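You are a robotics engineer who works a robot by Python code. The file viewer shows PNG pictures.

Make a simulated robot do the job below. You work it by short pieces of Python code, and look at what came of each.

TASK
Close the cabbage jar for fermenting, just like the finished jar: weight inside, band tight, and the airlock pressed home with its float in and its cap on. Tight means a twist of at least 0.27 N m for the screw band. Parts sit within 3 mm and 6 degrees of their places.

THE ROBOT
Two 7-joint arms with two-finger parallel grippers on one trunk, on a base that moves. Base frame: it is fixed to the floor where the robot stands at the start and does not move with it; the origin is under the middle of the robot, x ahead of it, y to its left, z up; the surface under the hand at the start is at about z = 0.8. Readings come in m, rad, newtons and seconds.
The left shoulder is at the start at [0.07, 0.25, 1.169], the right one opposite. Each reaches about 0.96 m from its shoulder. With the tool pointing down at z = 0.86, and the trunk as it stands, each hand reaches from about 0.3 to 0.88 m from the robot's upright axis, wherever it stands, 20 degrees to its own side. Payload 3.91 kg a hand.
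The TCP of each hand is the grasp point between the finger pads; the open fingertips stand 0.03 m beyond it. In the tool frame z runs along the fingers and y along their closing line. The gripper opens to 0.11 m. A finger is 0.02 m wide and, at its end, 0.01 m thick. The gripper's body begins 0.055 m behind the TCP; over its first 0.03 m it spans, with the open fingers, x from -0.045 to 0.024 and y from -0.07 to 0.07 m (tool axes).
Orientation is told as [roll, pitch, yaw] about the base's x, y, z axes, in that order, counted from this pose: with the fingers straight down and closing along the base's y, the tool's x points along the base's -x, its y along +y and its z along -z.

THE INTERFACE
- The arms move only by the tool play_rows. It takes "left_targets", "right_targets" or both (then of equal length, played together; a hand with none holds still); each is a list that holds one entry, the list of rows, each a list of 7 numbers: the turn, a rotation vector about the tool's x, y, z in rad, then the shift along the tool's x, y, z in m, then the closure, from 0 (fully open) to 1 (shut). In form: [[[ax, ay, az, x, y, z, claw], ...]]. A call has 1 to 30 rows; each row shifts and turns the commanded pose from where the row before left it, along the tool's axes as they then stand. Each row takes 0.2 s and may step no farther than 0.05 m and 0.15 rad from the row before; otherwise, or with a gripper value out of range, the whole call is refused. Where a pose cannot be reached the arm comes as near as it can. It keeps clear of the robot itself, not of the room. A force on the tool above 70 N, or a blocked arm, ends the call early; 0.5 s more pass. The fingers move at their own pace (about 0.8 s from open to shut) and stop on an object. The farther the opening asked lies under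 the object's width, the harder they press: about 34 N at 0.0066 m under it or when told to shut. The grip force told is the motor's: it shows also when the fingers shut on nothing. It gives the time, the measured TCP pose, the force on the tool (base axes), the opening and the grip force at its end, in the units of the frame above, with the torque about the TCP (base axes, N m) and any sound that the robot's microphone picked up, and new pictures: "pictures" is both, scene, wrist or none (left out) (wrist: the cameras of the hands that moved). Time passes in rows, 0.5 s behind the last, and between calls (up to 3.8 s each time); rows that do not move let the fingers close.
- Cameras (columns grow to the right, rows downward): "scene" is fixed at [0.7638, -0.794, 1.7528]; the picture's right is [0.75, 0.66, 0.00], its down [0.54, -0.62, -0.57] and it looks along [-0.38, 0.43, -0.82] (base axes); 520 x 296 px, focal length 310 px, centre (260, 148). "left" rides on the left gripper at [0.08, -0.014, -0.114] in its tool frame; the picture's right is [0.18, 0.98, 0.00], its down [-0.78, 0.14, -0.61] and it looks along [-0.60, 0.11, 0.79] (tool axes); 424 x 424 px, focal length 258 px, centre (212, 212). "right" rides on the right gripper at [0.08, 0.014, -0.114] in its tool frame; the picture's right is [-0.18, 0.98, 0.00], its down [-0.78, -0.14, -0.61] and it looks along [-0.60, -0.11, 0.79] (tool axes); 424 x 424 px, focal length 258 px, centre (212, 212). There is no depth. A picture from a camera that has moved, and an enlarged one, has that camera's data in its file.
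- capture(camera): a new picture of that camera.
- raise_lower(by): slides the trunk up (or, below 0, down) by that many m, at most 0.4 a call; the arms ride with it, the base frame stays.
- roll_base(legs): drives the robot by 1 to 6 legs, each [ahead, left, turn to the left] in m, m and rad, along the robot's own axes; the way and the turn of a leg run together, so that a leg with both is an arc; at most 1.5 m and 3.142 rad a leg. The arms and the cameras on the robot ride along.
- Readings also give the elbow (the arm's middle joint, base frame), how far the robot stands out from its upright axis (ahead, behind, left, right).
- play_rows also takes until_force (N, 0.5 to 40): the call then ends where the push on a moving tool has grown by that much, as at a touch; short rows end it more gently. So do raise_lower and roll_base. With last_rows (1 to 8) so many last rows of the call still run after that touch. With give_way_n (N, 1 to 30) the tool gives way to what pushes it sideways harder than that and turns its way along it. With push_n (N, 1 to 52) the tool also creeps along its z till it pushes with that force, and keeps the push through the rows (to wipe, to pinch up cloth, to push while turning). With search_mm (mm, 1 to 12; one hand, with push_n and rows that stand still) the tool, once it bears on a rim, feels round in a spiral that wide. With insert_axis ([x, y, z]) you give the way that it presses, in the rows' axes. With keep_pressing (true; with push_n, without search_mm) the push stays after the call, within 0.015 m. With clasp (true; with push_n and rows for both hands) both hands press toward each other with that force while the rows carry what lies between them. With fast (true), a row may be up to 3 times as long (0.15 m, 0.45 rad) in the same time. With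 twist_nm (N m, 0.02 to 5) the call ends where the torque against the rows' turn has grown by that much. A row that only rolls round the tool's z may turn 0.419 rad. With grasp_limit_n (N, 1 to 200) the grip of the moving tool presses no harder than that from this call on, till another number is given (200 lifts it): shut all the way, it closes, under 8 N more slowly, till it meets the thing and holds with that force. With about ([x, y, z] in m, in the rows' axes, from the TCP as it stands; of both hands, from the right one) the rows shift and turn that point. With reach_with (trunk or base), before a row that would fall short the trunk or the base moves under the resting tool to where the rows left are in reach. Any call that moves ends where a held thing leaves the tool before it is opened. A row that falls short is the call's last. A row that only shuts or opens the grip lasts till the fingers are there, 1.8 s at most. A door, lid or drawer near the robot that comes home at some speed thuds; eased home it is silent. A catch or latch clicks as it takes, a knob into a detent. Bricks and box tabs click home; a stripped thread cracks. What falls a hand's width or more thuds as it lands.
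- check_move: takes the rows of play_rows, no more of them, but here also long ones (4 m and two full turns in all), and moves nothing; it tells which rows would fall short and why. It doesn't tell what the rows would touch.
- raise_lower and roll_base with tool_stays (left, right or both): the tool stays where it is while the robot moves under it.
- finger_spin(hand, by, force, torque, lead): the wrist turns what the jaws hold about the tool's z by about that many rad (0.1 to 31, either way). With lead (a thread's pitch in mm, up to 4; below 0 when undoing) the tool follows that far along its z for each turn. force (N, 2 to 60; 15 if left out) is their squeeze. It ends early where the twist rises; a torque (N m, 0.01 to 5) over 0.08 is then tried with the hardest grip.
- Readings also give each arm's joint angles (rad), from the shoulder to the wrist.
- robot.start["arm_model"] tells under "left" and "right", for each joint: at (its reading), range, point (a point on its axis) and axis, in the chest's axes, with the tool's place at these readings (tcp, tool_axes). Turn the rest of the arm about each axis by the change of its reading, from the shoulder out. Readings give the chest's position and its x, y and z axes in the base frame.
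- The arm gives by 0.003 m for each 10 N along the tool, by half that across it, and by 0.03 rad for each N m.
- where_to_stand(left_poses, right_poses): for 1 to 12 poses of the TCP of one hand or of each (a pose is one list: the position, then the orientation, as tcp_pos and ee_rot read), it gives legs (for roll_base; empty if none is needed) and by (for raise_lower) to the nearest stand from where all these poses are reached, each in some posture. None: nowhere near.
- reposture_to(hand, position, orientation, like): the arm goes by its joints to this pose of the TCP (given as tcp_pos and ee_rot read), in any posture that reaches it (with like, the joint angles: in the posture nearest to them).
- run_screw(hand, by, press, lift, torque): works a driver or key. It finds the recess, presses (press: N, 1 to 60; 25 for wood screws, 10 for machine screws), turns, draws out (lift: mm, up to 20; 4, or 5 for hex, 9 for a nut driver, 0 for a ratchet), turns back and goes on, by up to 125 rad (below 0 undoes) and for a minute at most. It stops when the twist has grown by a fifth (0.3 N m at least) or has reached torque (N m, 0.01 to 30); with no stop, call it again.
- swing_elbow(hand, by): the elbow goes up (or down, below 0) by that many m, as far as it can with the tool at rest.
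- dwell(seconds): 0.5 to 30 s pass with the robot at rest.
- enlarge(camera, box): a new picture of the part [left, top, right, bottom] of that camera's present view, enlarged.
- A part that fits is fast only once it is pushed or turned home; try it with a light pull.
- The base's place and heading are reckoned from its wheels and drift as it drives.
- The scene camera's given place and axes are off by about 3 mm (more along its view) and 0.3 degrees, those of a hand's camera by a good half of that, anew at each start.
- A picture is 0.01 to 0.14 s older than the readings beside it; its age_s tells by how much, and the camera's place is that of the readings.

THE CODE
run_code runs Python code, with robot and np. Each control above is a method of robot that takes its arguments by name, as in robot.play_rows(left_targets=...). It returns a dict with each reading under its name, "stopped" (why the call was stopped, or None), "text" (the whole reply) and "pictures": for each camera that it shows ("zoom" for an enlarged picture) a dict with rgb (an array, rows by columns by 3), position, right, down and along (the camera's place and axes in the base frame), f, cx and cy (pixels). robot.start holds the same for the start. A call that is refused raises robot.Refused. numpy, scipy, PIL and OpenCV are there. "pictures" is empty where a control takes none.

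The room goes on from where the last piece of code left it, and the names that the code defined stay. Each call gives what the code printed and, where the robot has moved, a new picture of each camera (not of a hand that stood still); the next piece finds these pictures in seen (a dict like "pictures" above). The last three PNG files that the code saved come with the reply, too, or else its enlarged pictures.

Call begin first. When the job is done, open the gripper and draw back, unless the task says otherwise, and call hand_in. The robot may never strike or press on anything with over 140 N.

Request:
begin()

```text
The code runs in /workdir/runs/start0.
clock: 0.0
left_tcp_pos: [0.6392, -0.0134, 1.1735]
left_ee_rot: [0.002, -0.002, 0.0]
left_wrist_force: [-0.3, 1.2, -0.1]
left_wrist_torque: [0.01, 0.01, -0.01]
left_finger_gap: 0.1099
left_grip_force: 0.1
left_joint angles: [1.766, 0.164, -1.337, 1.234, -1.471, 1.88, -2.033]
left_elbow: [0.4592, 0.2953, 1.2518]
right_tcp_pos: [0.3882, -0.5744, 1.1255]
right_ee_rot: [0.001, 0.0, 0.001]
right_wrist_force: [0.0, 0.0, 0.8]
right_wrist_torque: [-0.04, -0.03, -0.02]
right_finger_gap: 0.1098
right_grip_force: 0.0
right_joint angles: [-0.913, 1.482, 1.372, 1.923, 1.681, -2.016, 0.295]
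right_elbow: [0.0581, -0.6489, 1.1527]
trunk travel left (down, up): [-0.604, 0.336]
robot x, y, heading: [0.0037, 0.0027, -0.001]
stands out: [0.691, 0.29, 0.373, 0.717]
chest position: [0.003, -0.002, 1.1699]
chest axes: [[1.0, 0.0, -0.0033], [0.0, 1.0, 0.002], [0.0033, -0.002, 1.0]]
at 0 s; pictures: scene, right, left
```

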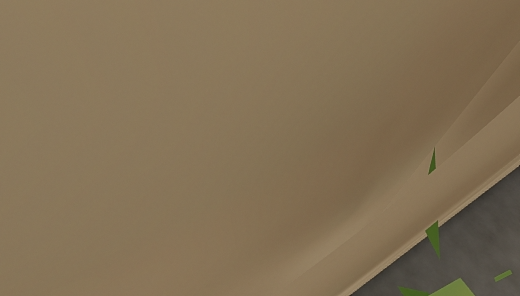

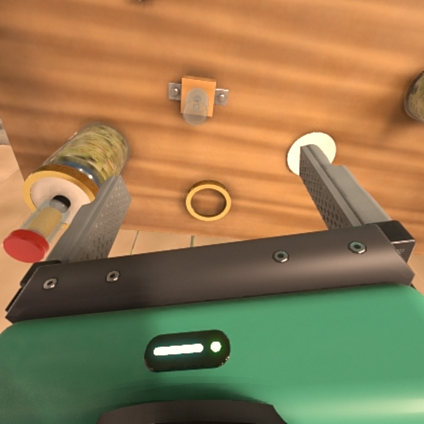

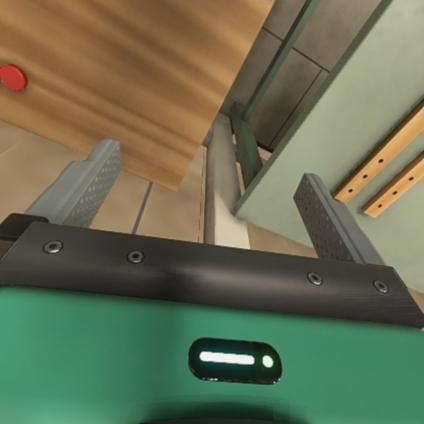

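```python
import numpy as np, cv2, json
from PIL import Image
print(robot.start.keys())
for k,v in robot.start.items():
    if k not in ('pictures','text'): print(k, v)
for c,p in robot.start['pictures'].items():
    print(c, {k:(v if k!='rgb' else v.shape) for k,v in p.items()})
for c in ['right','left']:
    Image.fromarray(robot.start['pictures'][c]['rgb']).resize((1060,1060),Image.LANCZOS).save(f'{c}0.png')
```

```text
dict_keys(['stopped', 'text', 'clock', 'left_tcp_pos', 'left_ee_rot', 'left_wrist_force', 'left_wrist_torque', 'left_finger_gap', 'left_grip_force', 'left_joint angles', 'left_elbow', 'right_tcp_pos', 'right_ee_rot', 'right_wrist_force', 'right_wrist_torque', 'right_finger_gap', 'right_grip_force', 'right_joint angles', 'right_elbow', 'trunk travel left (down, up)', 'robot x, y, heading', 'stands out', 'chest position', 'chest axes', 'pictures', 'arm_model'])
stopped None
clock 0.0
left_tcp_pos [0.6392, -0.0134, 1.1735]
left_ee_rot [0.002, -0.002, 0.0]
left_wrist_force [-0.3, 1.2, -0.1]
left_wrist_torque [0.01, 0.01, -0.01]
left_finger_gap 0.1099
left_grip_force 0.1
left_joint angles [1.766, 0.164, -1.337, 1.234, -1.471, 1.88, -2.033]
left_elbow [0.4592, 0.2953, 1.2518]
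right_tcp_pos [0.3882, -0.5744, 1.1255]
right_ee_rot [0.001, 0.0, 0.001]
right_wrist_force [0.0, 0.0, 0.8]
right_wrist_torque [-0.04, -0.03, -0.02]
right_finger_gap 0.1098
right_grip_force 0.0
right_joint angles [-0.913, 1.482, 1.372, 1.923, 1.681, -2.016, 0.295]
right_elbow [0.0581, -0.6489, 1.1527]
trunk travel left (down, up) [-0.604, 0.336]
robot x, y, heading [0.0037, 0.0027, -0.001]
stands out [0.691, 0.29, 0.373, 0.717]
chest position [0.003, -0.002, 1.1699]
chest axes [[1.0, 0.0, -0.0033], [0.0, 1.0, 0.002], [0.0033, -0.002, 1.0]]
arm_model {'left': {'at': [1.76627, 0.16406, -1.33762, 1.23377, -1.47201, 1.88024, -2.03366], 'range': [[-1.15192, 2.96706], [-0.40143, 2.56563], [-2.56563, 2.56563], [0.03491, 2.51327], [-2.86234, 2.86234], [-2.00713, 2.00713], [-3.00197, 3.00197]], 'point': [[0.0661, 0.1768, 0.0002], [0.0661, 0.2524, 0.0], [0.1822, 0.272, 0.0234], [0.4552, 0.2986, 0.083], [0.5229, 0.2073, 0.1216], [0.6295, -0.0069, 0.1995], [0.6298, -0.0071, 0.1445]], 'axis': [[0.0, -1.0, 0.002], [-0.1975, 0.002, 0.9803], [-0.9672, -0.1636, -0.1945], [0.2291, -0.2299, -0.9459], [-0.4238, 0.8513, -0.3095], [0.8946, 0.4468, 0.0038], [-0.0058, 0.003, 1.0]], 'slides': [False, False, False, False, False, False, False], 'tcp': [0.6306, -0.0075, 0.0095], 'tool_axes': [[-1.0, -0.0002, -0.0058], [-0.0002, 1.0, -0.003], [0.0058, -0.003, -1.0]]}, 'right': {'at': [-0.91298, 1.48213, 1.37183, 1.92353, 1.68128, -2.01551, 0.29461], 'range': [[-1.15192, 2.96706], [-0.40143, 2.56563], [-2.56563, 2.56563], [0.03491, 2.51327], [-2.86234, 2.86234], [-2.00713, 2.00713], [-3.00197, 3.00197]], 'point': [[0.0661, -0.172, 0.0009], [0.0661, -0.2476, 0.0011], [0.0577, -0.3672, -0.0052], [0.056, -0.6478, -0.011], [0.1628, -0.6359, 0.0425], [0.3795, -0.5696, 0.1518], [0.3799, -0.5698, 0.0968]], 'axis':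 [[0.0, -1.0, 0.002], [-0.614, 0.0016, 0.7893], [-0.0699, -0.9962, -0.0523], [-0.4464, -0.0157, 0.8947], [0.8613, 0.2636, 0.4344], [0.2904, -0.9569, 0.0048], [0.0059, -0.0033, -1.0]], 'slides': [False, False, False, False, False, False, False], 'tcp': [0.3806, -0.5702, -0.0382], 'tool_axes': [[-1.0, -0.0001, -0.0059], [0.0, 1.0, -0.0033], [0.0059, -0.0033, -1.0]]}}
scene {'position': array([ 0.7638, -0.794 ,  1.7528]), 'right': array([0.7536, 0.6574, 0.    ]), 'down': array([ 0.5383, -0.617 , -0.574 ]), 'along': array([-0.3773,  0.4325, -0.8188]), 'f': 309.7, 'cx': 260.0, 'cy': 148.0, 'age_s': 0.101, 'rgb': (296, 520, 3)}
right {'position': array([ 0.3086, -0.5605,  1.2394]), 'right': array([0.1773, 0.9842, 0.001 ]), 'down': array([ 0.7763, -0.1404,  0.6146]), 'along': array([ 0.605 , -0.1081, -0.7889]), 'f': 257.7, 'cx': 212.0, 'cy': 212.0, 'age_s': 0.042, 'rgb': (424, 424, 3)}
left {'position': array([ 0.5584, -0.0261,  1.288 ]), 'right': array([-0.1786,  0.984 ,  0.0014]), 'down': array([0.7765, 0.1401, 0.6144]), 'along': array([ 0.6043,  0.1107, -0.789 ]), 'f': 257.7, 'cx': 212.0, 'cy': 212.0, 'age_s': 0.018, 'rgb': (424, 424, 3)}
at 0 s; pictures: right0.png, left0.png
```

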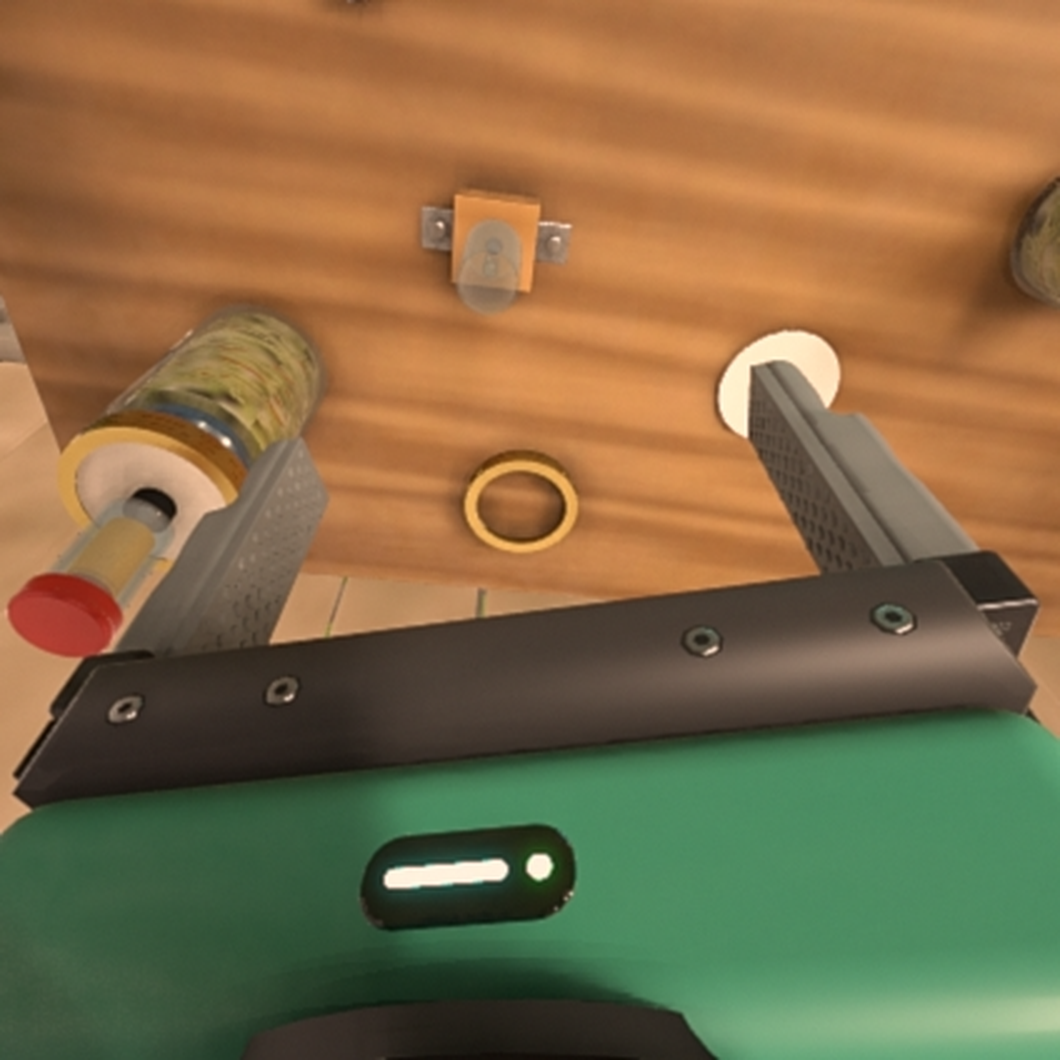

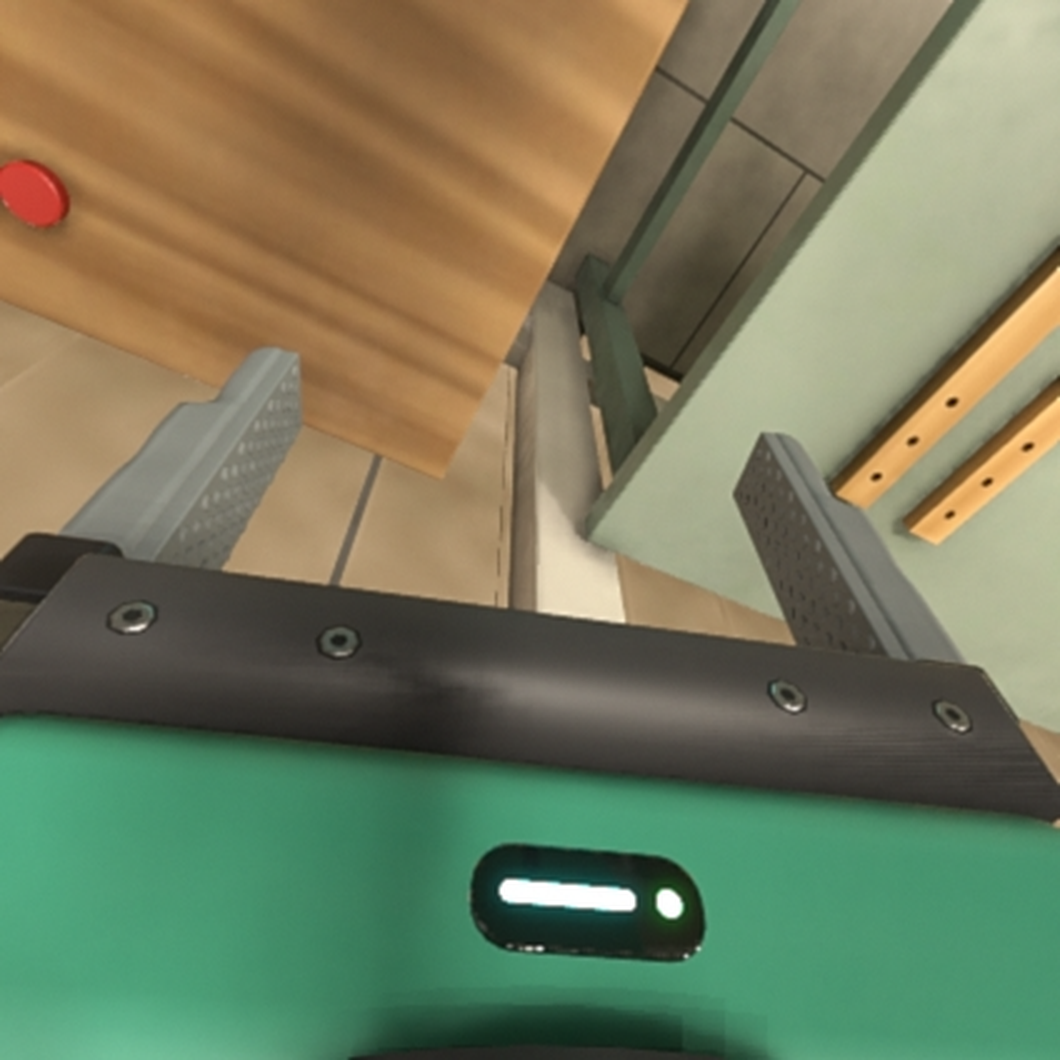

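```python
from scipy.spatial.transform import Rotation as Ro
from PIL import ImageDraw
R0=np.diag([-1.,1,-1])
def Rof(rpy): return Ro.from_euler('xyz',rpy).as_matrix()@R0
def rpyof(R): return Ro.from_matrix(R@R0.T).as_euler('xyz')
S={'last':robot.start}
def upd(r):
    S['last']=r; return r
def pose(h,r=None):
    r=r or S['last']; return np.array(r[h+'_tcp_pos'],float), Rof(r[h+'_ee_rot'])
def ray(p,u,v):
    d=np.array(p['along'])+(u-p['cx'])/p['f']*np.array(p['right'])+(v-p['cy'])/p['f']*np.array(p['down'])
    return np.array(p['position']), d/np.linalg.norm(d)
def bp(p,u,v,z):
    o,d=ray(p,u,v); return o+d*(z-o[2])/d[2]
def proj(p,X):
    X=np.asarray(X,float)-np.array(p['position'])
    z=X@np.array(p['along'])
    return np.stack([p['cx']+p['f']*(X@np.array(p['right']))/z, p['cy']+p['f']*(X@np.array(p['down']))/z],-1)
def tri(obs):
    A=np.zeros((3,3));b=np.zeros(3)
    for p,u,v in obs:
        o,d=ray(p,u,v);M=np.eye(3)-np.outer(d,d);A+=M;b+=M@o
    X=np.linalg.solve(A,b)
    return X,[np.round(proj(p,X)-[u,v],1) for p,u,v in obs]
def ortho(p,z,xr,yr,res=0.001,grid=0.1):
    # picture: up = +x, left = +y
    xs=np.arange(xr[1],xr[0],-res); ys=np.arange(yr[1],yr[0],-res)
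    X,Y=np.meshgrid(xs,ys,indexing='ij')
    P=np.stack([X,Y,np.full_like(X,z)],-1)
    uv=proj(p,P).astype(np.float32)
    dep=(P-np.array(p['position']))@np.array(p['along'])
    uv[dep<=0]=-10
    im=cv2.remap(p['rgb'],uv[...,0]-0.5,uv[...,1]-0.5,cv2.INTER_CUBIC)
    im=Image.fromarray(im); d=ImageDraw.Draw(im)
    if grid:
        for x in np.arange(np.ceil(xr[0]/grid)*grid,xr[1],grid):
            r=(xr[1]-x)/res; d.line([(0,r),(im.width,r)],fill=(0,255,255),width=1); d.text((2,r+1),f'{x:.2f}',fill=(255,255,0))
        for y in np.arange(np.ceil(yr[0]/grid)*grid,yr[1],grid):
            c=(yr[1]-y)/res; d.line([(c,0),(c,im.height)],fill=(0,255,255),width=1); d.text((c+2,2),f'{y:.2f}',fill=(255,255,0))
    return im
def show(r,hands=('left','right')):
    print('t',r.get('clock'),'stopped:',r.get('stopped'))
    for h in hands:
        print(' ',h,'pos',r[h+'_tcp_pos'],'rot',r[h+'_ee_rot'],'F',r[h+'_wrist_force'],'T',r[h+'_wrist_torque'],'gap',r[h+'_finger_gap'],'grip',r[h+'_grip_force'])
        print('     q',r[h+'_joint angles'],'elbow',r[h+'_elbow'])
    for k in r:
        if 'sound' in k or 'heard' in k: print(k,r[k])
ortho(robot.start['pictures']['right'],0.8,(0.1,1.0),(-1.1,0.3),0.0015).save('o1.png')
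ortho(robot.start['pictures']['left'],0.8,(0.3,1.2),(-0.6,0.8),0.0015).save('o2.png')
```

```text
at 0 s; pictures: o1.png, o2.png
```

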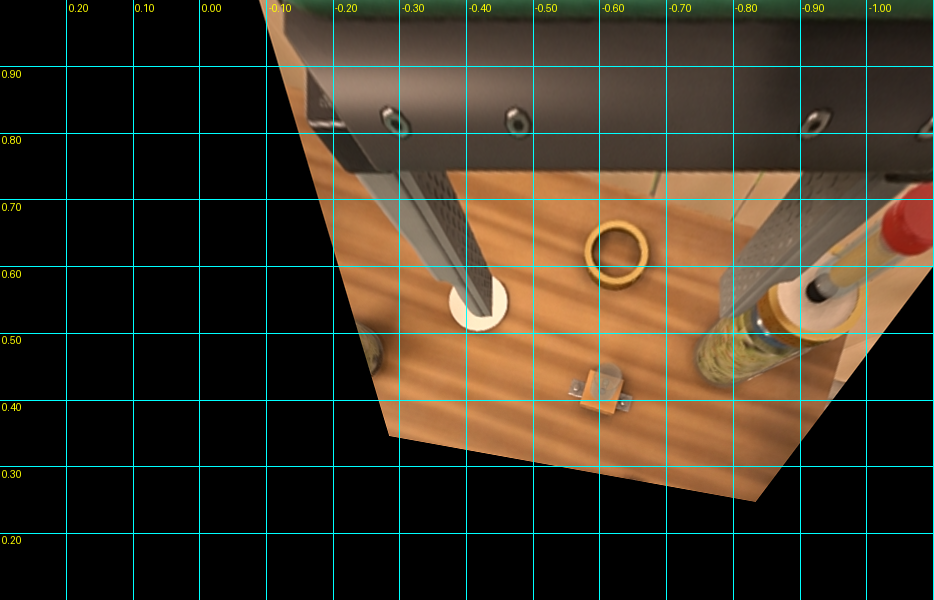

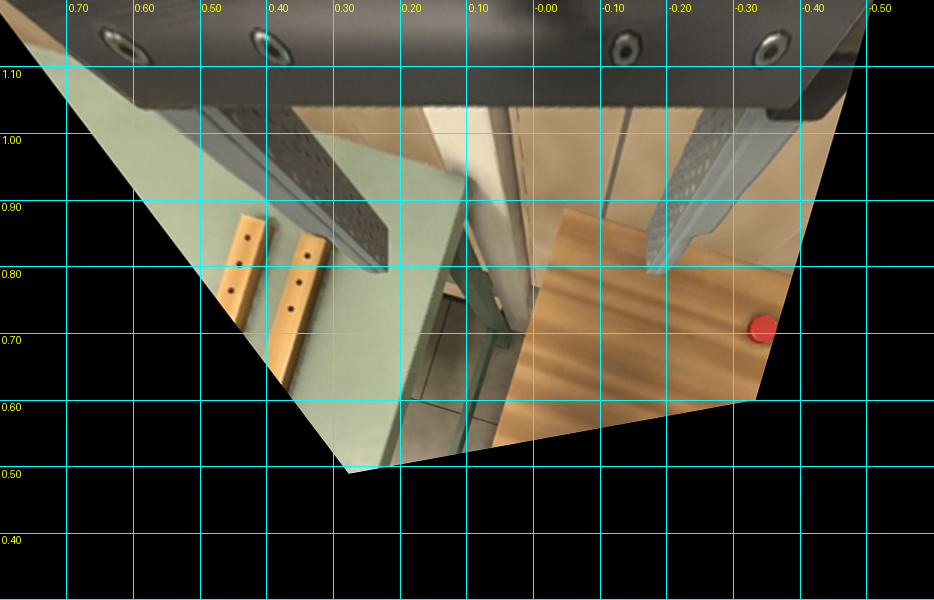

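```python
GR={'left':0.0,'right':0.0}
def rows_between(p0,Ra,p1,Rb,claw,step=0.03,astep=0.10,nmin=1):
    rv=Ro.from_matrix(Ra.T@Rb).as_rotvec()
    n=max(nmin,int(np.ceil(np.linalg.norm(p1-p0)/step)),int(np.ceil(np.linalg.norm(rv)/astep)))
    rows=[];R=Ra.copy()
    for i in range(n):
        d=R.T@((p1-p0)/n)
        rows.append([*(rv/n),*d,claw]); R=R@Ro.from_rotvec(rv/n).as_matrix()
    return [[float(x) for x in r] for r in rows]
def play(h,rows,**kw):
    r=None
    for i in range(0,len(rows),30):
        r=upd(robot.play_rows(**{h+'_targets':[rows[i:i+30]]},**kw))
        if r['stopped']: break
    return r
def chk(h,pos,rpy):
    p0,Ra=pose(h)
    rows=rows_between(p0,Ra,np.array(pos,float),Rof(rpy),GR[h],0.05,0.15)
    return robot.check_move(**{h+'_targets':[rows[:30]]})['text']
def goto(h,pos=None,rpy=None,R=None,step=0.03,astep=0.10,claw=None,hold=0,**kw):
    p0,Ra=pose(h)
    if claw is not None: GR[h]=claw
    p1=p0 if pos is None else np.array(pos,float)
    Rb=R if R is not None else (Ra if rpy is None else Rof(rpy))
    rows=rows_between(p0,Ra,p1,Rb,GR[h],step,astep)
    rows+= [[0,0,0,0,0,0,GR[h]]]*hold
    return play(h,rows,**kw)
def cap(c): return robot.capture(camera=c)['pictures'][c]
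def big(p,name,s=2.5):
    im=Image.fromarray(p['rgb']); im.resize((int(im.width*s),int(im.height*s)),Image.LANCZOS).save(name)
r=upd(robot.raise_lower(by=0.12,tool_stays='both')); show(r); print(r['text'])
print(chk('left',[0.42,-0.12,1.2],[0,0.2,-0.3]))
print(chk('right',[0.3,-0.5,1.17],[0,0.2,-0.3]))
```

```text
t 2.4 stopped: None
  left pos [0.6379, -0.0121, 1.1735] rot [0.002, 0.0, 0.0] F [0.3, -0.6, 0.3] T [0.0, -0.02, 0.03] gap 0.1099 grip 0.1
     q [1.607, 0.209, -1.417, 1.351, -1.573, 1.737, -1.998] elbow [0.4662, 0.3141, 1.3072]
  right pos [0.3874, -0.5757, 1.1243] rot [0.002, 0.002, 0.001] F [0.0, 0.5, 0.4] T [0.01, -0.01, 0.01] gap 0.1098 grip 0.0
     q [-1.03, 1.388, 1.189, 1.997, 1.546, -1.745, 0.258] elbow [0.0299, -0.6471, 1.2532]
clock: 2.4
left_tcp_pos: [0.6379, -0.0121, 1.1735]
left_ee_rot: [0.002, 0.0, 0.0]
left_wrist_force: [0.3, -0.6, 0.3]
left_wrist_torque: [0.0, -0.02, 0.03]
left_finger_gap: 0.1099
left_grip_force: 0.1
left_joint angles: [1.607, 0.209, -1.417, 1.351, -1.573, 1.737, -1.998]
left_elbow: [0.4662, 0.3141, 1.3072]
right_tcp_pos: [0.3874, -0.5757, 1.1243]
right_ee_rot: [0.002, 0.002, 0.001]
right_wrist_force: [0.0, 0.5, 0.4]
right_wrist_torque: [0.01, -0.01, 0.01]
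right_finger_gap: 0.1098
right_grip_force: 0.0
right_joint angles: [-1.03, 1.388, 1.189, 1.997, 1.546, -1.745, 0.258]
right_elbow: [0.0299, -0.6471, 1.2532]
trunk travel left (down, up): [-0.724, 0.216]
robot x, y, heading: [0.0037, 0.0027, -0.001]
stands out: [0.69, 0.29, 0.387, 0.716]
chest position: [0.0042, -0.0018, 1.2868]
chest axes: [[1.0, 0.0, -0.0033], [0.0, 1.0, 0.002], [0.0033, -0.002, 1.0]]
every row is in reach
every row is in reach
at 2 s; pictures: scene
```

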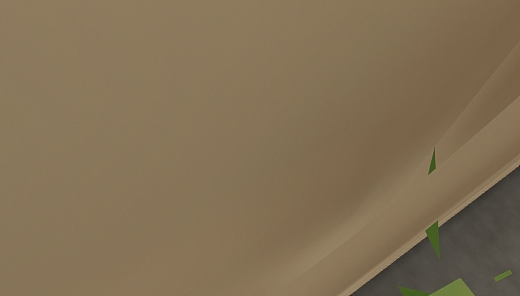

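```python
r=goto('left',[0.42,-0.12,1.2],[0,0.2,-0.3]); show(r,['left'])
r=goto('right',[0.3,-0.5,1.17],[0,0.2,-0.3]); show(r,['right'])
pl=cap('left');pr=cap('right')
ortho(pl,0.8,(0.0,0.9),(-0.9,0.4),0.0013).save('o1.png')
ortho(pr,0.8,(0.0,0.9),(-1.1,0.2),0.0013).save('o2.png')
```

```text
t 5.2 stopped: None
  left pos [0.4205, -0.1184, 1.1991] rot [0.001, 0.198, -0.3] F [-0.2, 0.4, -0.2] T [-0.01, 0.0, -0.02] gap 0.1099 grip 0.0
     q [1.702, 0.028, -1.442, 1.676, -1.232, 1.723, -1.751] elbow [0.467, 0.2427, 1.3397]
t 7.4 stopped: None
  right pos [0.2976, -0.4992, 1.1723] rot [-0.004, 0.197, -0.297] F [-0.6, 0.7, 0.0] T [0.02, 0.02, 0.0] gap 0.1098 grip 0.0
     q [-1.052, 1.323, 1.356, 2.243, 1.798, -2.016, 0.799] elbow [0.0043, -0.6415, 1.2507]
at 7 s; pictures: scene, right, left, o1.png, o2.png
```

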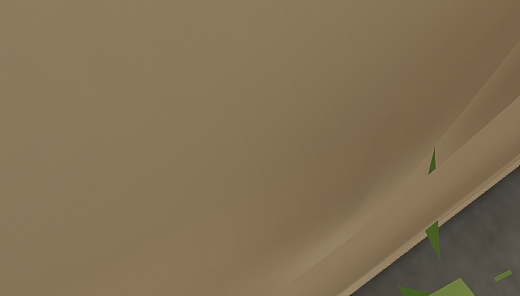

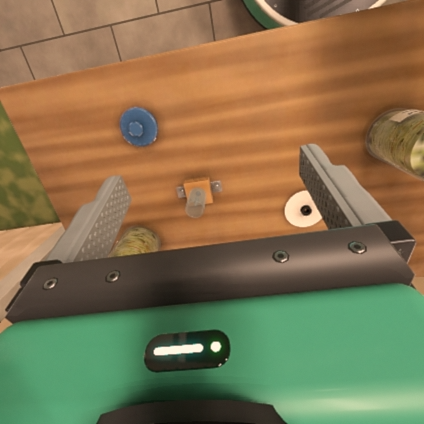

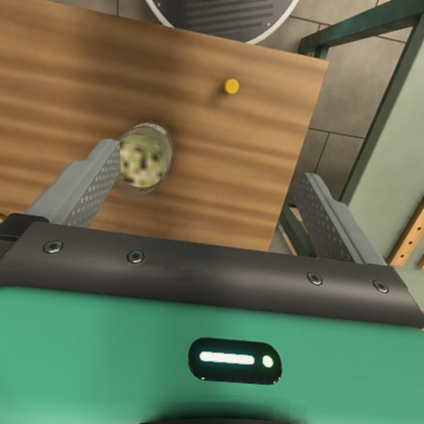

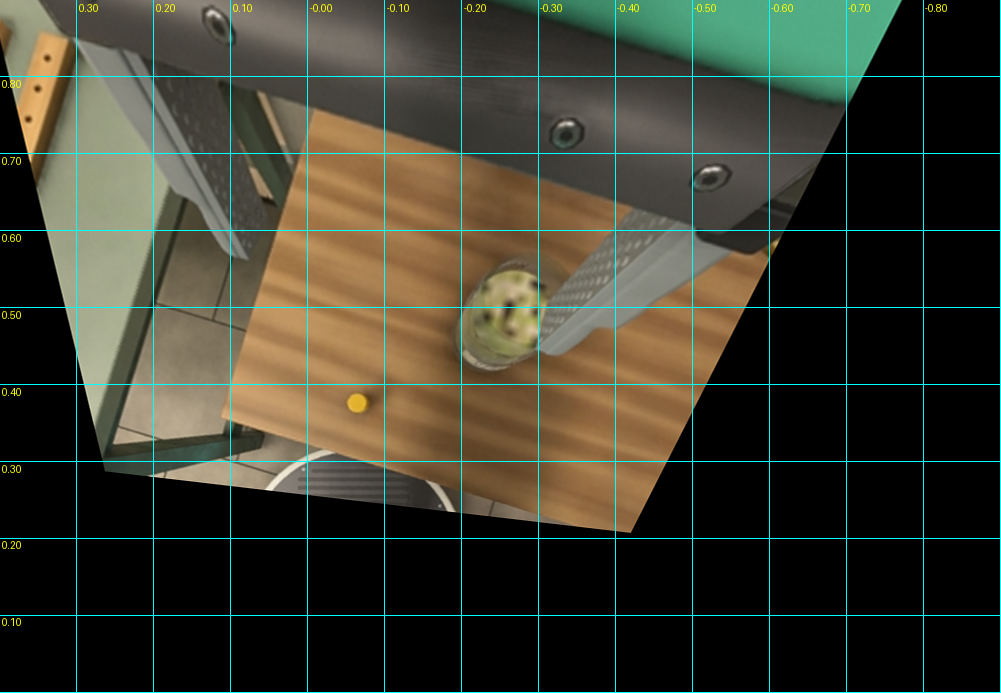

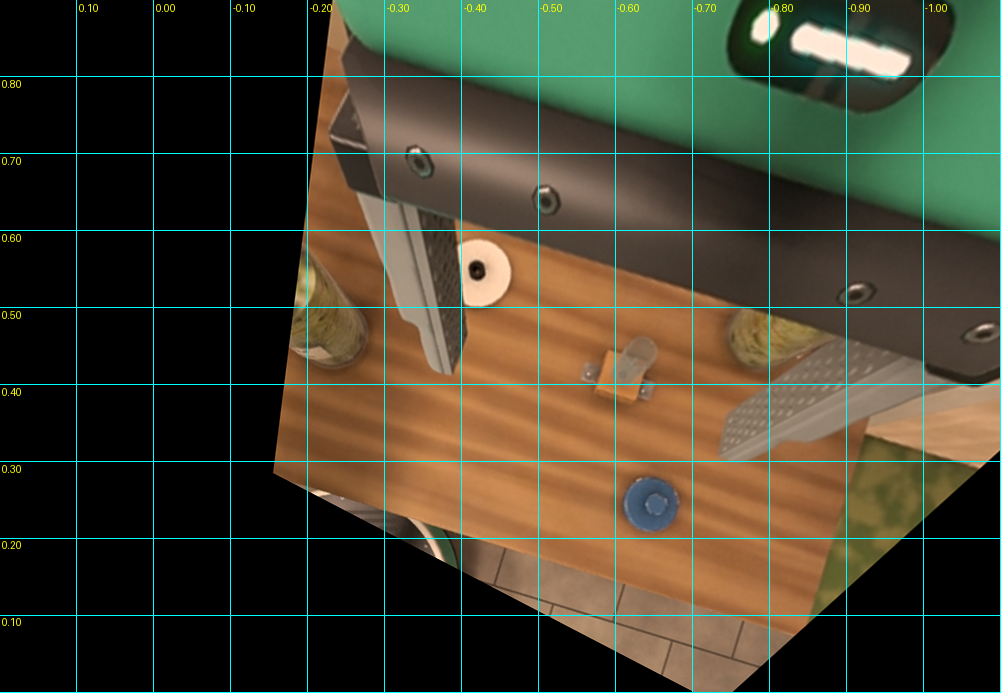

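```python
def zoom(c,box,name=None):
    r=robot.enlarge(camera=c,box=[int(b) for b in box]); p=r['pictures']['zoom']
    if name: Image.fromarray(p['rgb']).save(name)
    return p
def zoomat(c,X,half,name=None,p=None):
    p=p or cap(c); u,v=proj(p,X)
    u=np.clip(u,half,424-half);v=np.clip(v,half,424-half)
    return zoom(c,[u-half,v-half,u+half,v+half],name)
z1=zoom('right',[162,160,234,232],'z1.png')
z2=zoom('right',[102,91,174,163],'z2.png')
z3=zoom('left',[100,110,200,210],'z3.png')
print({k:(v if k!='rgb' else v.shape) for k,v in z1.items()})
```

```text
{'position': array([ 0.2478, -0.4699,  1.3002]), 'right': array([ 0.4536,  0.8904, -0.0391]), 'down': array([ 0.8033, -0.3894,  0.4506]), 'along': array([ 0.386 , -0.2358, -0.8918]), 'f': 1517.5, 'cx': 294.4, 'cy': 306.2, 'age_s': 0.014, 'rgb': (424, 424, 3)}
at 7 s; pictures: z1.png, z2.png, z3.png
```

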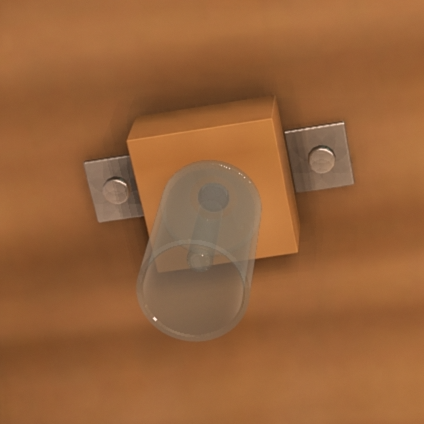

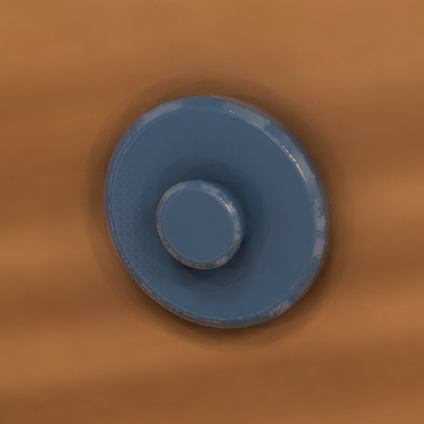

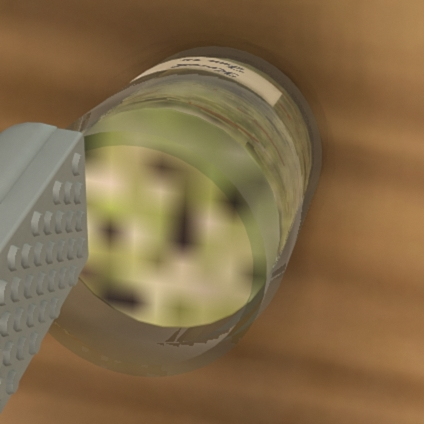

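```python
print(chk('right',[0.36,-0.66,1.08],[0,-0.75,-0.9]))
r=goto('right',[0.36,-0.66,1.08],[0,-0.75,-0.9]); show(r,['right'])
pF=cap('right'); big(pF,'a.png')
```

```text
every row is in reach
t 10.3 stopped: None
  right pos [0.3596, -0.6594, 1.0808] rot [0.007, -0.744, -0.91] F [-0.1, -0.5, -0.6] T [0.05, 0.02, 0.02] gap 0.1098 grip 0.0
     q [-0.806, 0.951, 0.939, 2.229, 0.623, -1.433, 0.995] elbow [-0.0806, -0.5858, 1.1312]
at 10 s; pictures: scene, right, a.png
```

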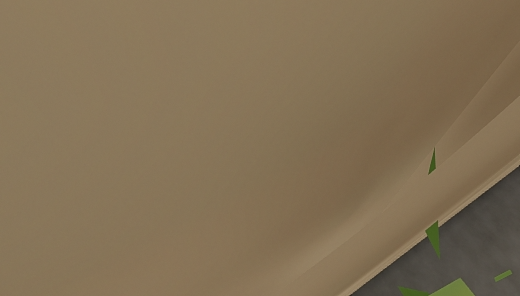

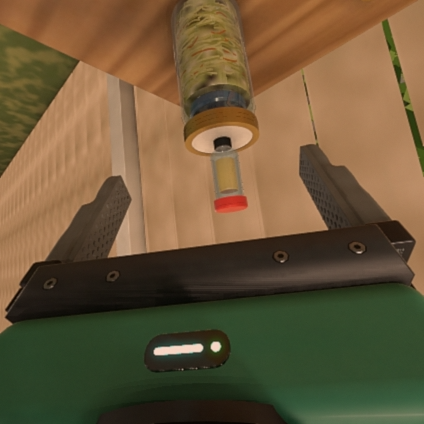

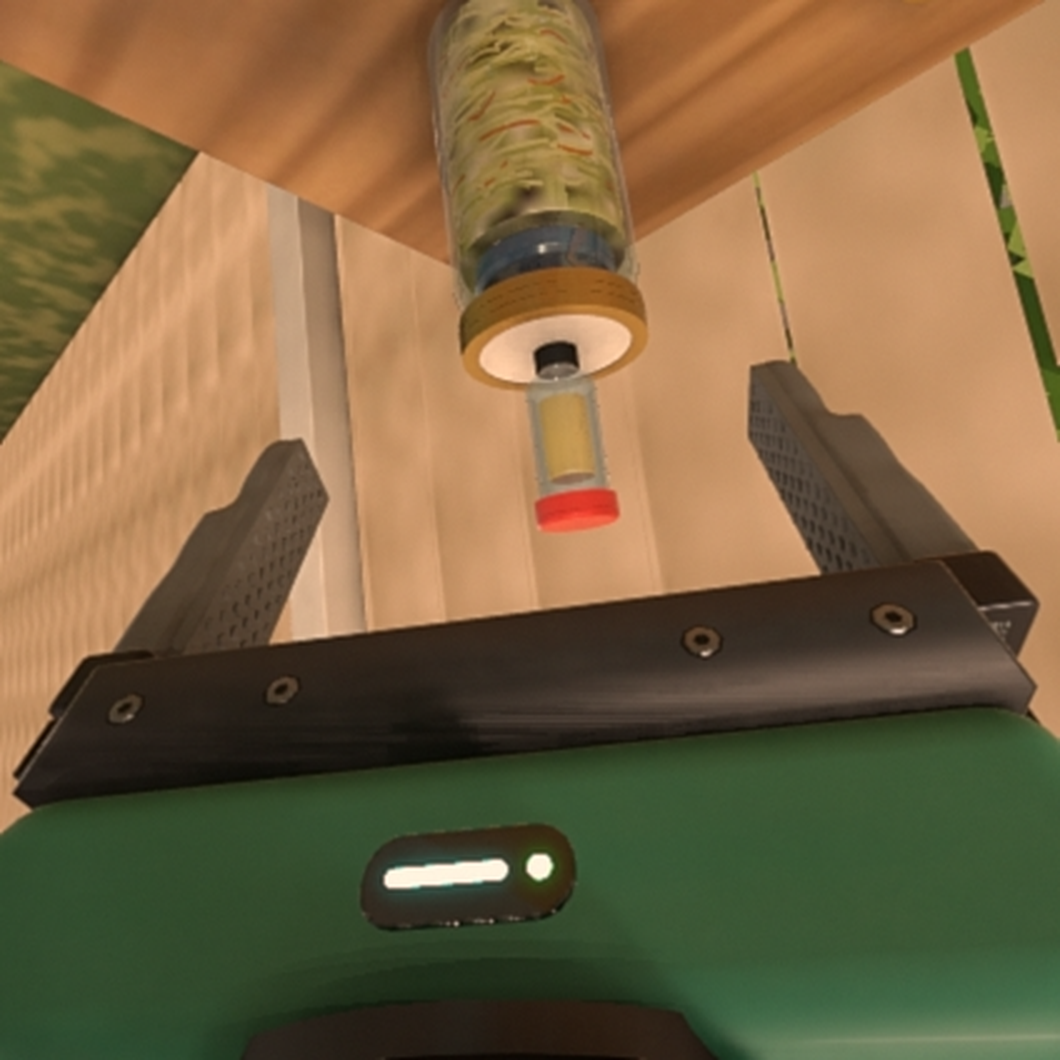

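```python
zF1=zoom('right',[170,105,280,215],'z1.png')
zF2=zoom('right',[160,50,280,170],'z2.png')
zF3=zoom('right',[150,0,280,130],'z3.png')
```

```text
at 10 s; pictures: z1.png, z2.png, z3.png
```

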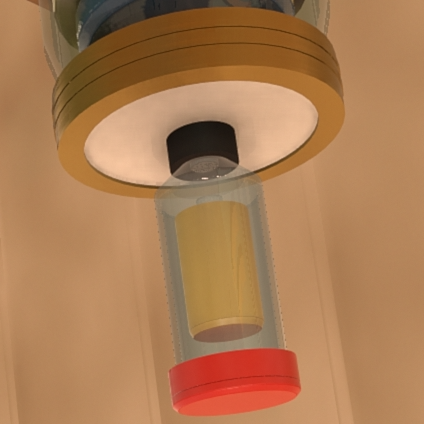

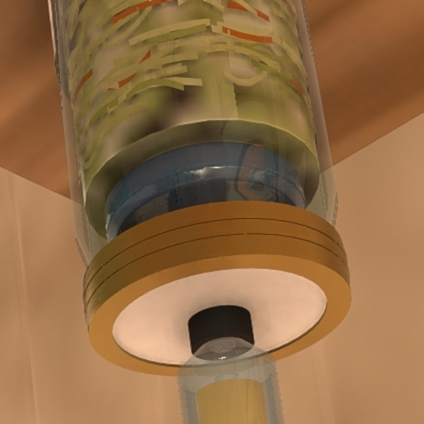

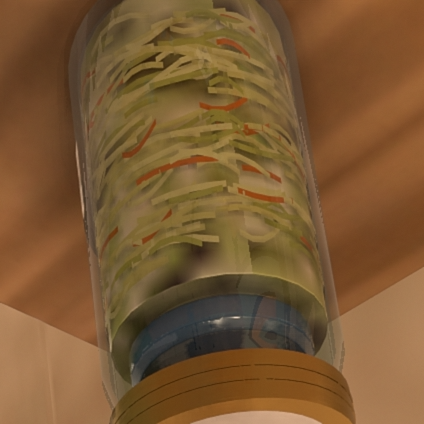

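```python
from scipy.optimize import least_squares
from scipy.ndimage import map_coordinates, gaussian_filter
def sideview(p,c,zr,hw,res=0.0003,name=None,tick=0.01):
    o=np.array(p['position']); d=np.array([c[0]-o[0],c[1]-o[1],0]); d/=np.linalg.norm(d)
    e=np.array([d[1],-d[0],0])  # to the right as seen
    zs=np.arange(zr[1],zr[0],-res); ss=np.arange(-hw,hw,res)
    Z,Sx=np.meshgrid(zs,ss,indexing='ij')
    P=np.array([c[0],c[1],0])+Sx[...,None]*e+Z[...,None]*np.array([0,0,1.])
    uv=proj(p,P).astype(np.float32)
    im=Image.fromarray(cv2.remap(p['rgb'],uv[...,0]-0.5,uv[...,1]-0.5,cv2.INTER_CUBIC)); dr=ImageDraw.Draw(im)
    for z in np.arange(np.ceil(zr[0]/tick)*tick,zr[1],tick):
        r=(zr[1]-z)/res; dr.line([(0,r),(25,r)],fill=(0,255,255)); dr.line([(im.width/2-4,r),(im.width/2+4,r)],fill=(0,255,255)); dr.text((27,r-5),f'{z:.3f}',fill=(255,255,255))
    for s in np.arange(-np.floor(hw/tick)*tick,hw,tick):
        cc=(s+hw)/res; dr.line([(cc,0),(cc,12)],fill=(0,255,255)); dr.text((cc-6,13),f'{s*1000:.0f}',fill=(255,255,255))
    if name: im.save(name)
    return im
def circ(c,r,n=90,a0=0,a1=2*np.pi):
    a=np.linspace(a0,a1,n); return np.stack([c[0]+r*np.cos(a),c[1]+r*np.sin(a),np.full(n,c[2])],-1)
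def overlay(p,circles,name=None,s=2):
    im=Image.fromarray(p['rgb']); im=im.resize((im.width*s,im.height*s),Image.LANCZOS); d=ImageDraw.Draw(im)
    for c,r in circles:
        uv=proj(p,circ(c,r,120))*s
        for u,v in uv: d.ellipse([u-0.7,v-0.7,u+0.7,v+0.7],fill=(0,255,255))
    if name: im.save(name)
    return im
def fitc(obs,x0,fix={}):
    # obs: list of (pic, pts); x0=[cx,cy,z,r]
    free=[i for i in range(4) if i not in fix]
    def full(x):
        y=np.array(x0,float); y[free]=x
        for i,v in fix.items(): y[i]=v
        return y
    def f(x):
        y=full(x); out=[]
        for p,pts in obs:
            uv=proj(p,circ(y[:3],y[3],721))
            for q in pts:
                d=np.linalg.norm(uv-q,axis=1); i=min(d.argmin(),719)
                t=uv[i+1]-uv[i]; t/=np.linalg.norm(t)
                out.append((t[0]*(q[1]-uv[i,1])-t[1]*(q[0]-uv[i,0]))*1000/p['f'])
        return np.array(out)
    s=least_squares(f,np.array(x0,float)[free],diff_step=1e-4,loss='soft_l1')
    return full(s.x),np.sqrt(np.mean(s.fun**2))
p0r=robot.start['pictures']['right']
X,e=tri([(zF1,237,401),(p0r,25,247)]);print(X,e)
X2,e=tri([(zF1,202,137),(p0r,59,199)]);print(X2,e)
y,e=fitc([(zF1,[(57,148),(62,170),(100,191),(150,198),(300,163),(335,133),(345,108),(320,77),(250,63),(180,68),(120,87),(75,117)]),(p0r,np.array([(60,475),(75,445),(120,428),(170,436),(215,465),(237,497),(70,515)])/2.5)],[0.47,-0.79,0.945,0.046]);print(y,e)
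sideview(zF1,y,(0.92,1.06),0.06,0.0002,'a.png')
sideview(pF,y,(0.78,1.06),0.07,0.0003,'b.png')
```

```text
[ 0.45764667 -0.77564673  1.05869963] [array([-0.7,  0.2]), array([0.3, 0.1])]
[ 0.45917738 -0.78036228  0.97424643] [array([-7.3,  1.9]), array([1.9, 0.9])]
[ 0.46377846 -0.78339808  0.9721794   0.04525398] 2.620072153400896
at 10 s; pictures: a.png, b.png
```

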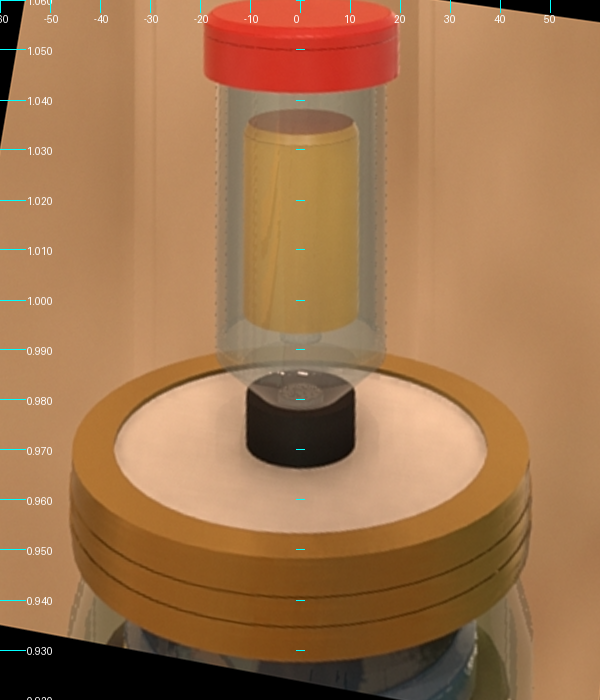

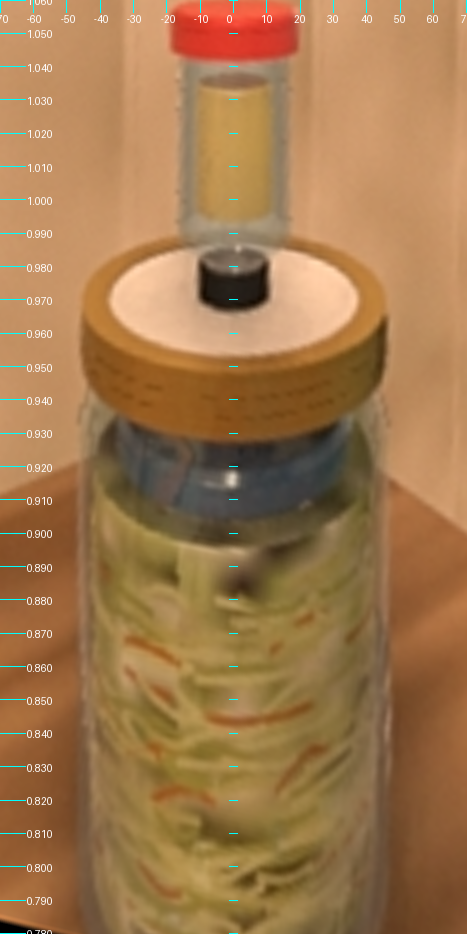

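```python
r=goto('right',[0.33,-0.57,1.08],[0,-0.4,-0.4]); 
print(chk('right',[0.345,-0.565,0.97],[0,-0.45,-0.4]))
r=goto('right',[0.345,-0.565,0.97],[0,-0.45,-0.4],hold=2); show(r,['right'])
V=[]  # stored views: (hand, tcp, rot, full picture, dict of zooms)
def view(h,targets):
    p=cap(h); zs={}
    for k,(X,rad) in targets.items():
        dist=(np.array(X)-p['position'])@p['along']; half=max(36,rad/dist*p['f']*1.15)
        zs[k]=zoomat(h,X,half,p=p)
    t,R=pose(h); V.append(dict(h=h,t=t,R=R,p=p,z=zs)); return V[-1]
def sheet(pics,name,cols=2):
    ims=[Image.fromarray(p['rgb']) if isinstance(p,dict) else p for p in pics]
    w=max(i.width for i in ims);h=max(i.height for i in ims)
    rows=(len(ims)+cols-1)//cols
    o=Image.new('RGB',(w*min(cols,len(ims)),h*rows))
    for k,i in enumerate(ims): o.paste(i,((k%cols)*w,(k//cols)*h))
    o.save(name)
vA=view('right',{'air':([0.41,-0.60,0.85],0.06),'band':([0.615,-0.625,0.81],0.06),'lid':([0.545,-0.42,0.805],0.06)})
sheet(list(vA['z'].values())+[vA['p']],'a.png')
```

```text
every row is in reach
t 13.9 stopped: None
  right pos [0.3473, -0.5677, 0.971] rot [0.001, -0.451, -0.405] F [0.0, -0.4, 0.7] T [-0.04, 0.0, -0.01] gap 0.1098 grip 0.1
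     q [-0.824, 0.876, 0.735, 2.238, 0.848, -1.297, 0.562] elbow [-0.1009, -0.5655, 1.1082]
at 14 s; pictures: scene, right, a.png
```

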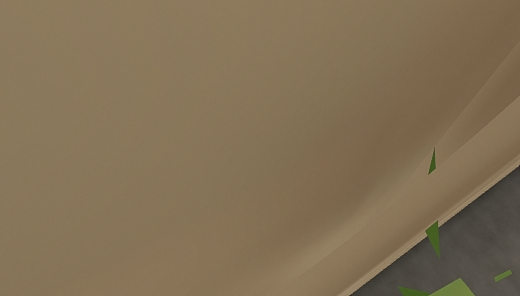

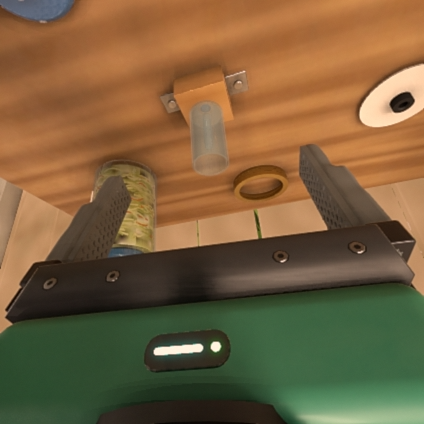

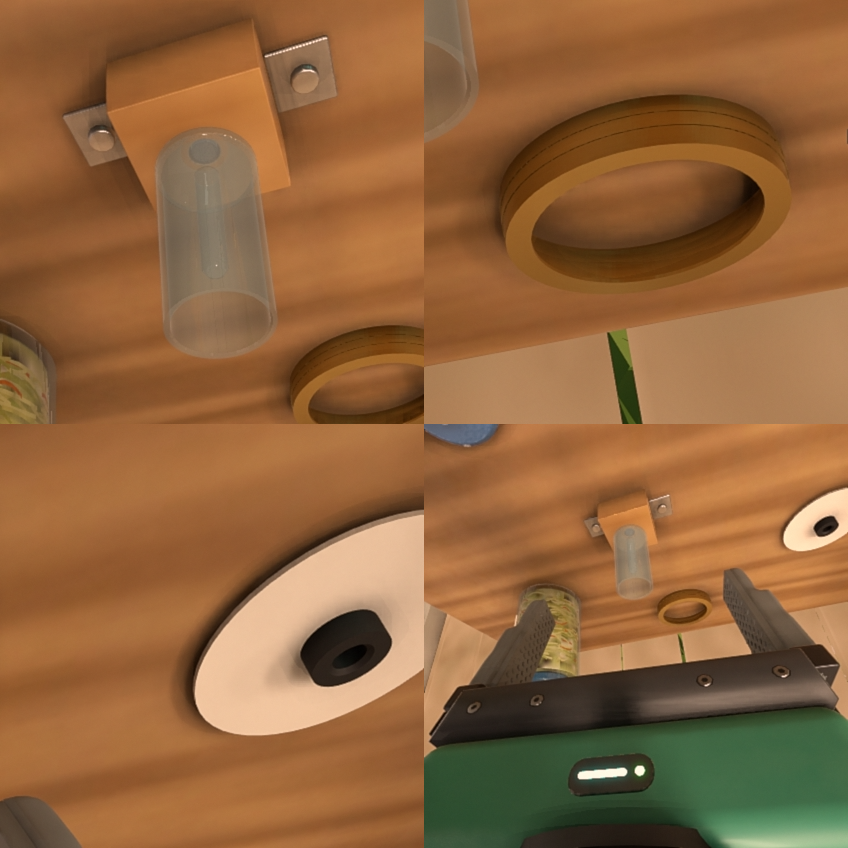

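```python
TG={'air':([0.41,-0.60,0.85],0.06),'band':([0.615,-0.625,0.81],0.06),'lid':([0.545,-0.42,0.805],0.055),'cap':([0.705,-0.345,0.81],0.03),'wt':([0.245,-0.645,0.815],0.05),'jar':([0.465,-0.238,0.95],0.07),'float':([0.375,-0.065,0.82],0.035)}
def T(*k): return {i:TG[i] for i in k}
r=goto('left',[0.42,0.02,1.15],[0,0,-0.3]); show(r,['left'])
r=goto('right',[0.45,-0.5,1.02],[0,0,-0.2])
r=goto('right',[0.58,-0.42,0.98],[0,0,0.2],hold=2); show(r,['right'])
vB=view('right',T('lid','cap'))
print(chk('right',[0.53,-0.48,1.0],[0,0,-1.6]))
r=goto('right',[0.53,-0.48,1.0],[0,0,-1.6],hold=2); show(r,['right'])
vC=view('right',T('lid','air','band'))
sheet(list(vB['z'].values())+[vB['p']]+list(vC['z'].values()),'a.png',3)
```

```text
t 15.4 stopped: None
  left pos [0.4207, 0.0204, 1.1523] rot [-0.001, 0.003, -0.3] F [0.1, -0.8, -0.2] T [0.0, 0.0, -0.01] gap 0.1099 grip 0.1
     q [1.658, 0.408, -1.503, 2.093, -1.445, 1.618, -1.752] elbow [0.4442, 0.3925, 1.3243]
t 18.9 stopped: None
  right pos [0.5826, -0.4193, 0.9786] rot [0.005, -0.001, 0.201] F [-0.7, 0.1, 0.2] T [0.02, -0.02, -0.02] gap 0.1098 grip 0.1
     q [-1.096, 2.281, 0.508, 1.663, 1.89, -0.881, 0.319] elbow [0.3189, -0.5435, 1.4017]
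every row is in reach
t 23.1 stopped: None
  right pos [0.5284, -0.4792, 0.999] rot [0.002, 0.0, -1.6] F [-0.3, 0.0, -0.9] T [0.01, -0.04, 0.02] gap 0.1098 grip 0.0
     q [-0.817, 2.283, 0.127, 1.78, 2.028, -0.74, 1.962] elbow [0.2803, -0.548, 1.4615]
at 23 s; pictures: scene, right, left, a.png
```

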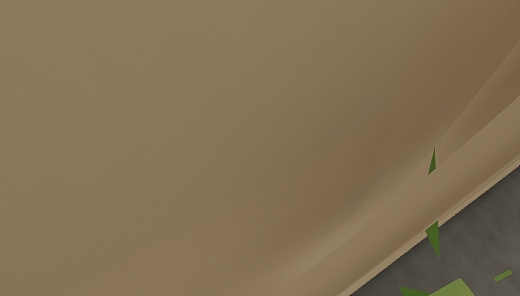

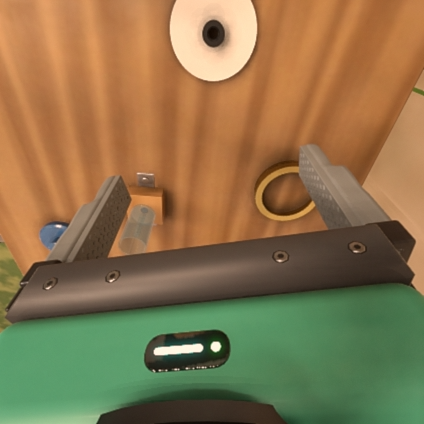

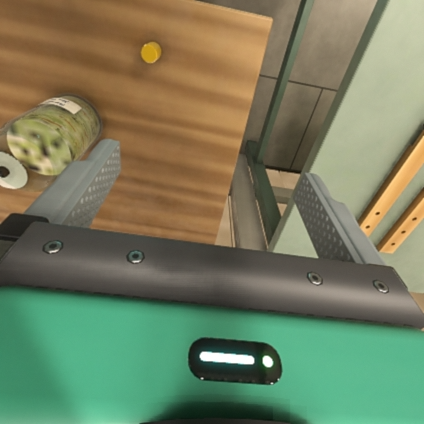

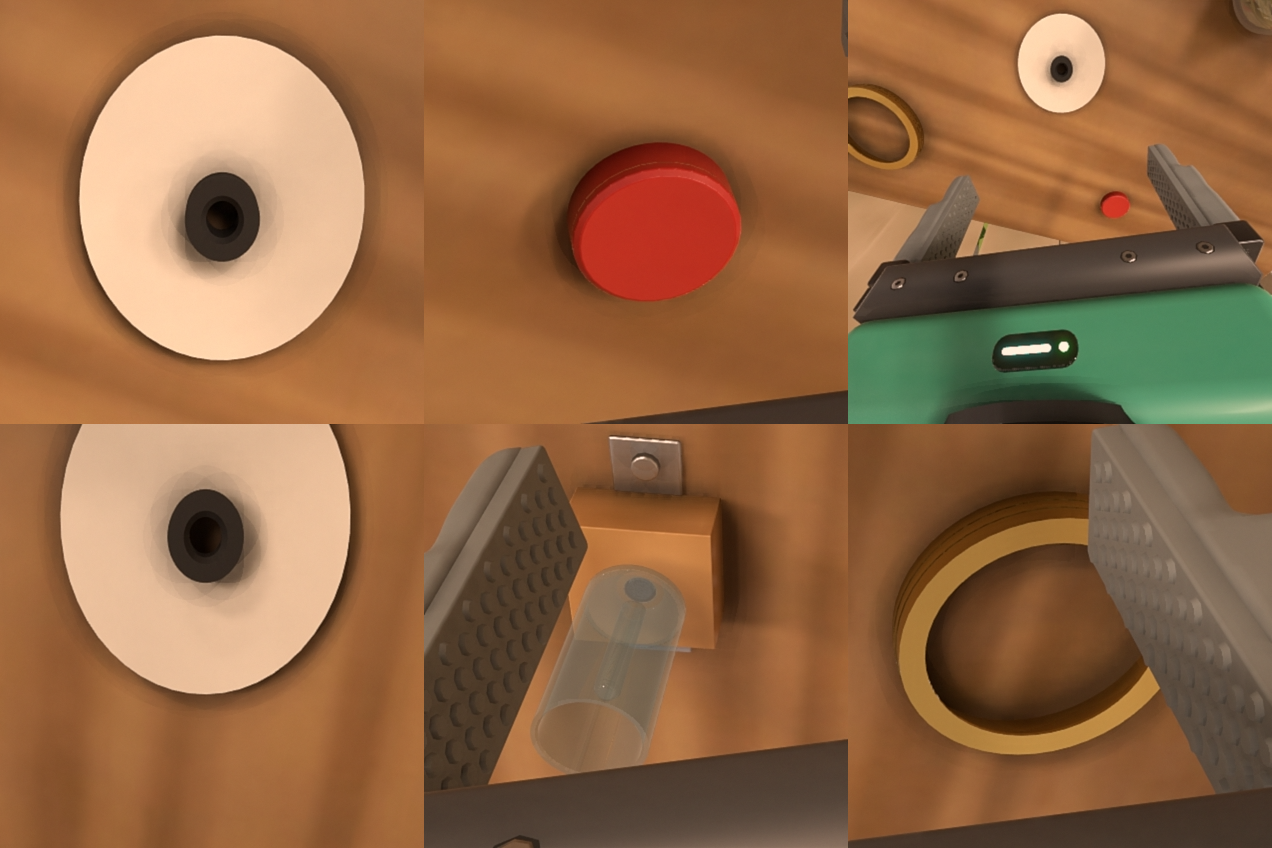

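```python
r=goto('right',[0.53,-0.44,1.03],[0,0,-0.1],astep=0.14)
r=goto('right',[0.52,-0.42,1.03],[0,0,1.75],hold=2,astep=0.14); show(r,['right'])
vD=view('right',T('lid','jar'))
print(chk('right',[0.54,-0.44,1.0],[0,0,3.1]))
r=goto('right',[0.54,-0.44,1.0],[0,0,3.1],hold=2,astep=0.14); show(r,['right'])
vE=view('right',T('lid','air'))
sheet(list(vD['z'].values())+[vD['p']]+list(vE['z'].values())+[vE['p']],'a.png',3)
```

```text
t 29.1 stopped: None
  right pos [0.5193, -0.4187, 1.0302] rot [0.001, 0.002, 1.754] F [-0.8, 0.1, 0.3] T [0.02, 0.0, 0.0] gap 0.1098 grip 0.0
     q [-0.902, 2.108, 0.49, 1.899, 1.751, -1.026, -1.119] elbow [0.2457, -0.5899, 1.4098]
every row is in reach
t 31.8 stopped: None
  right pos [0.5389, -0.4413, 0.9992] rot [0.005, -0.002, 3.097] F [0.2, 0.0, -0.7] T [0.0, 0.0, 0.0] gap 0.1098 grip 0.2
     q [-0.981, 2.145, 0.471, 1.791, 1.787, -0.951, -2.546] elbow [0.2668, -0.5803, 1.4027]
at 32 s; pictures: scene, right, a.png
```

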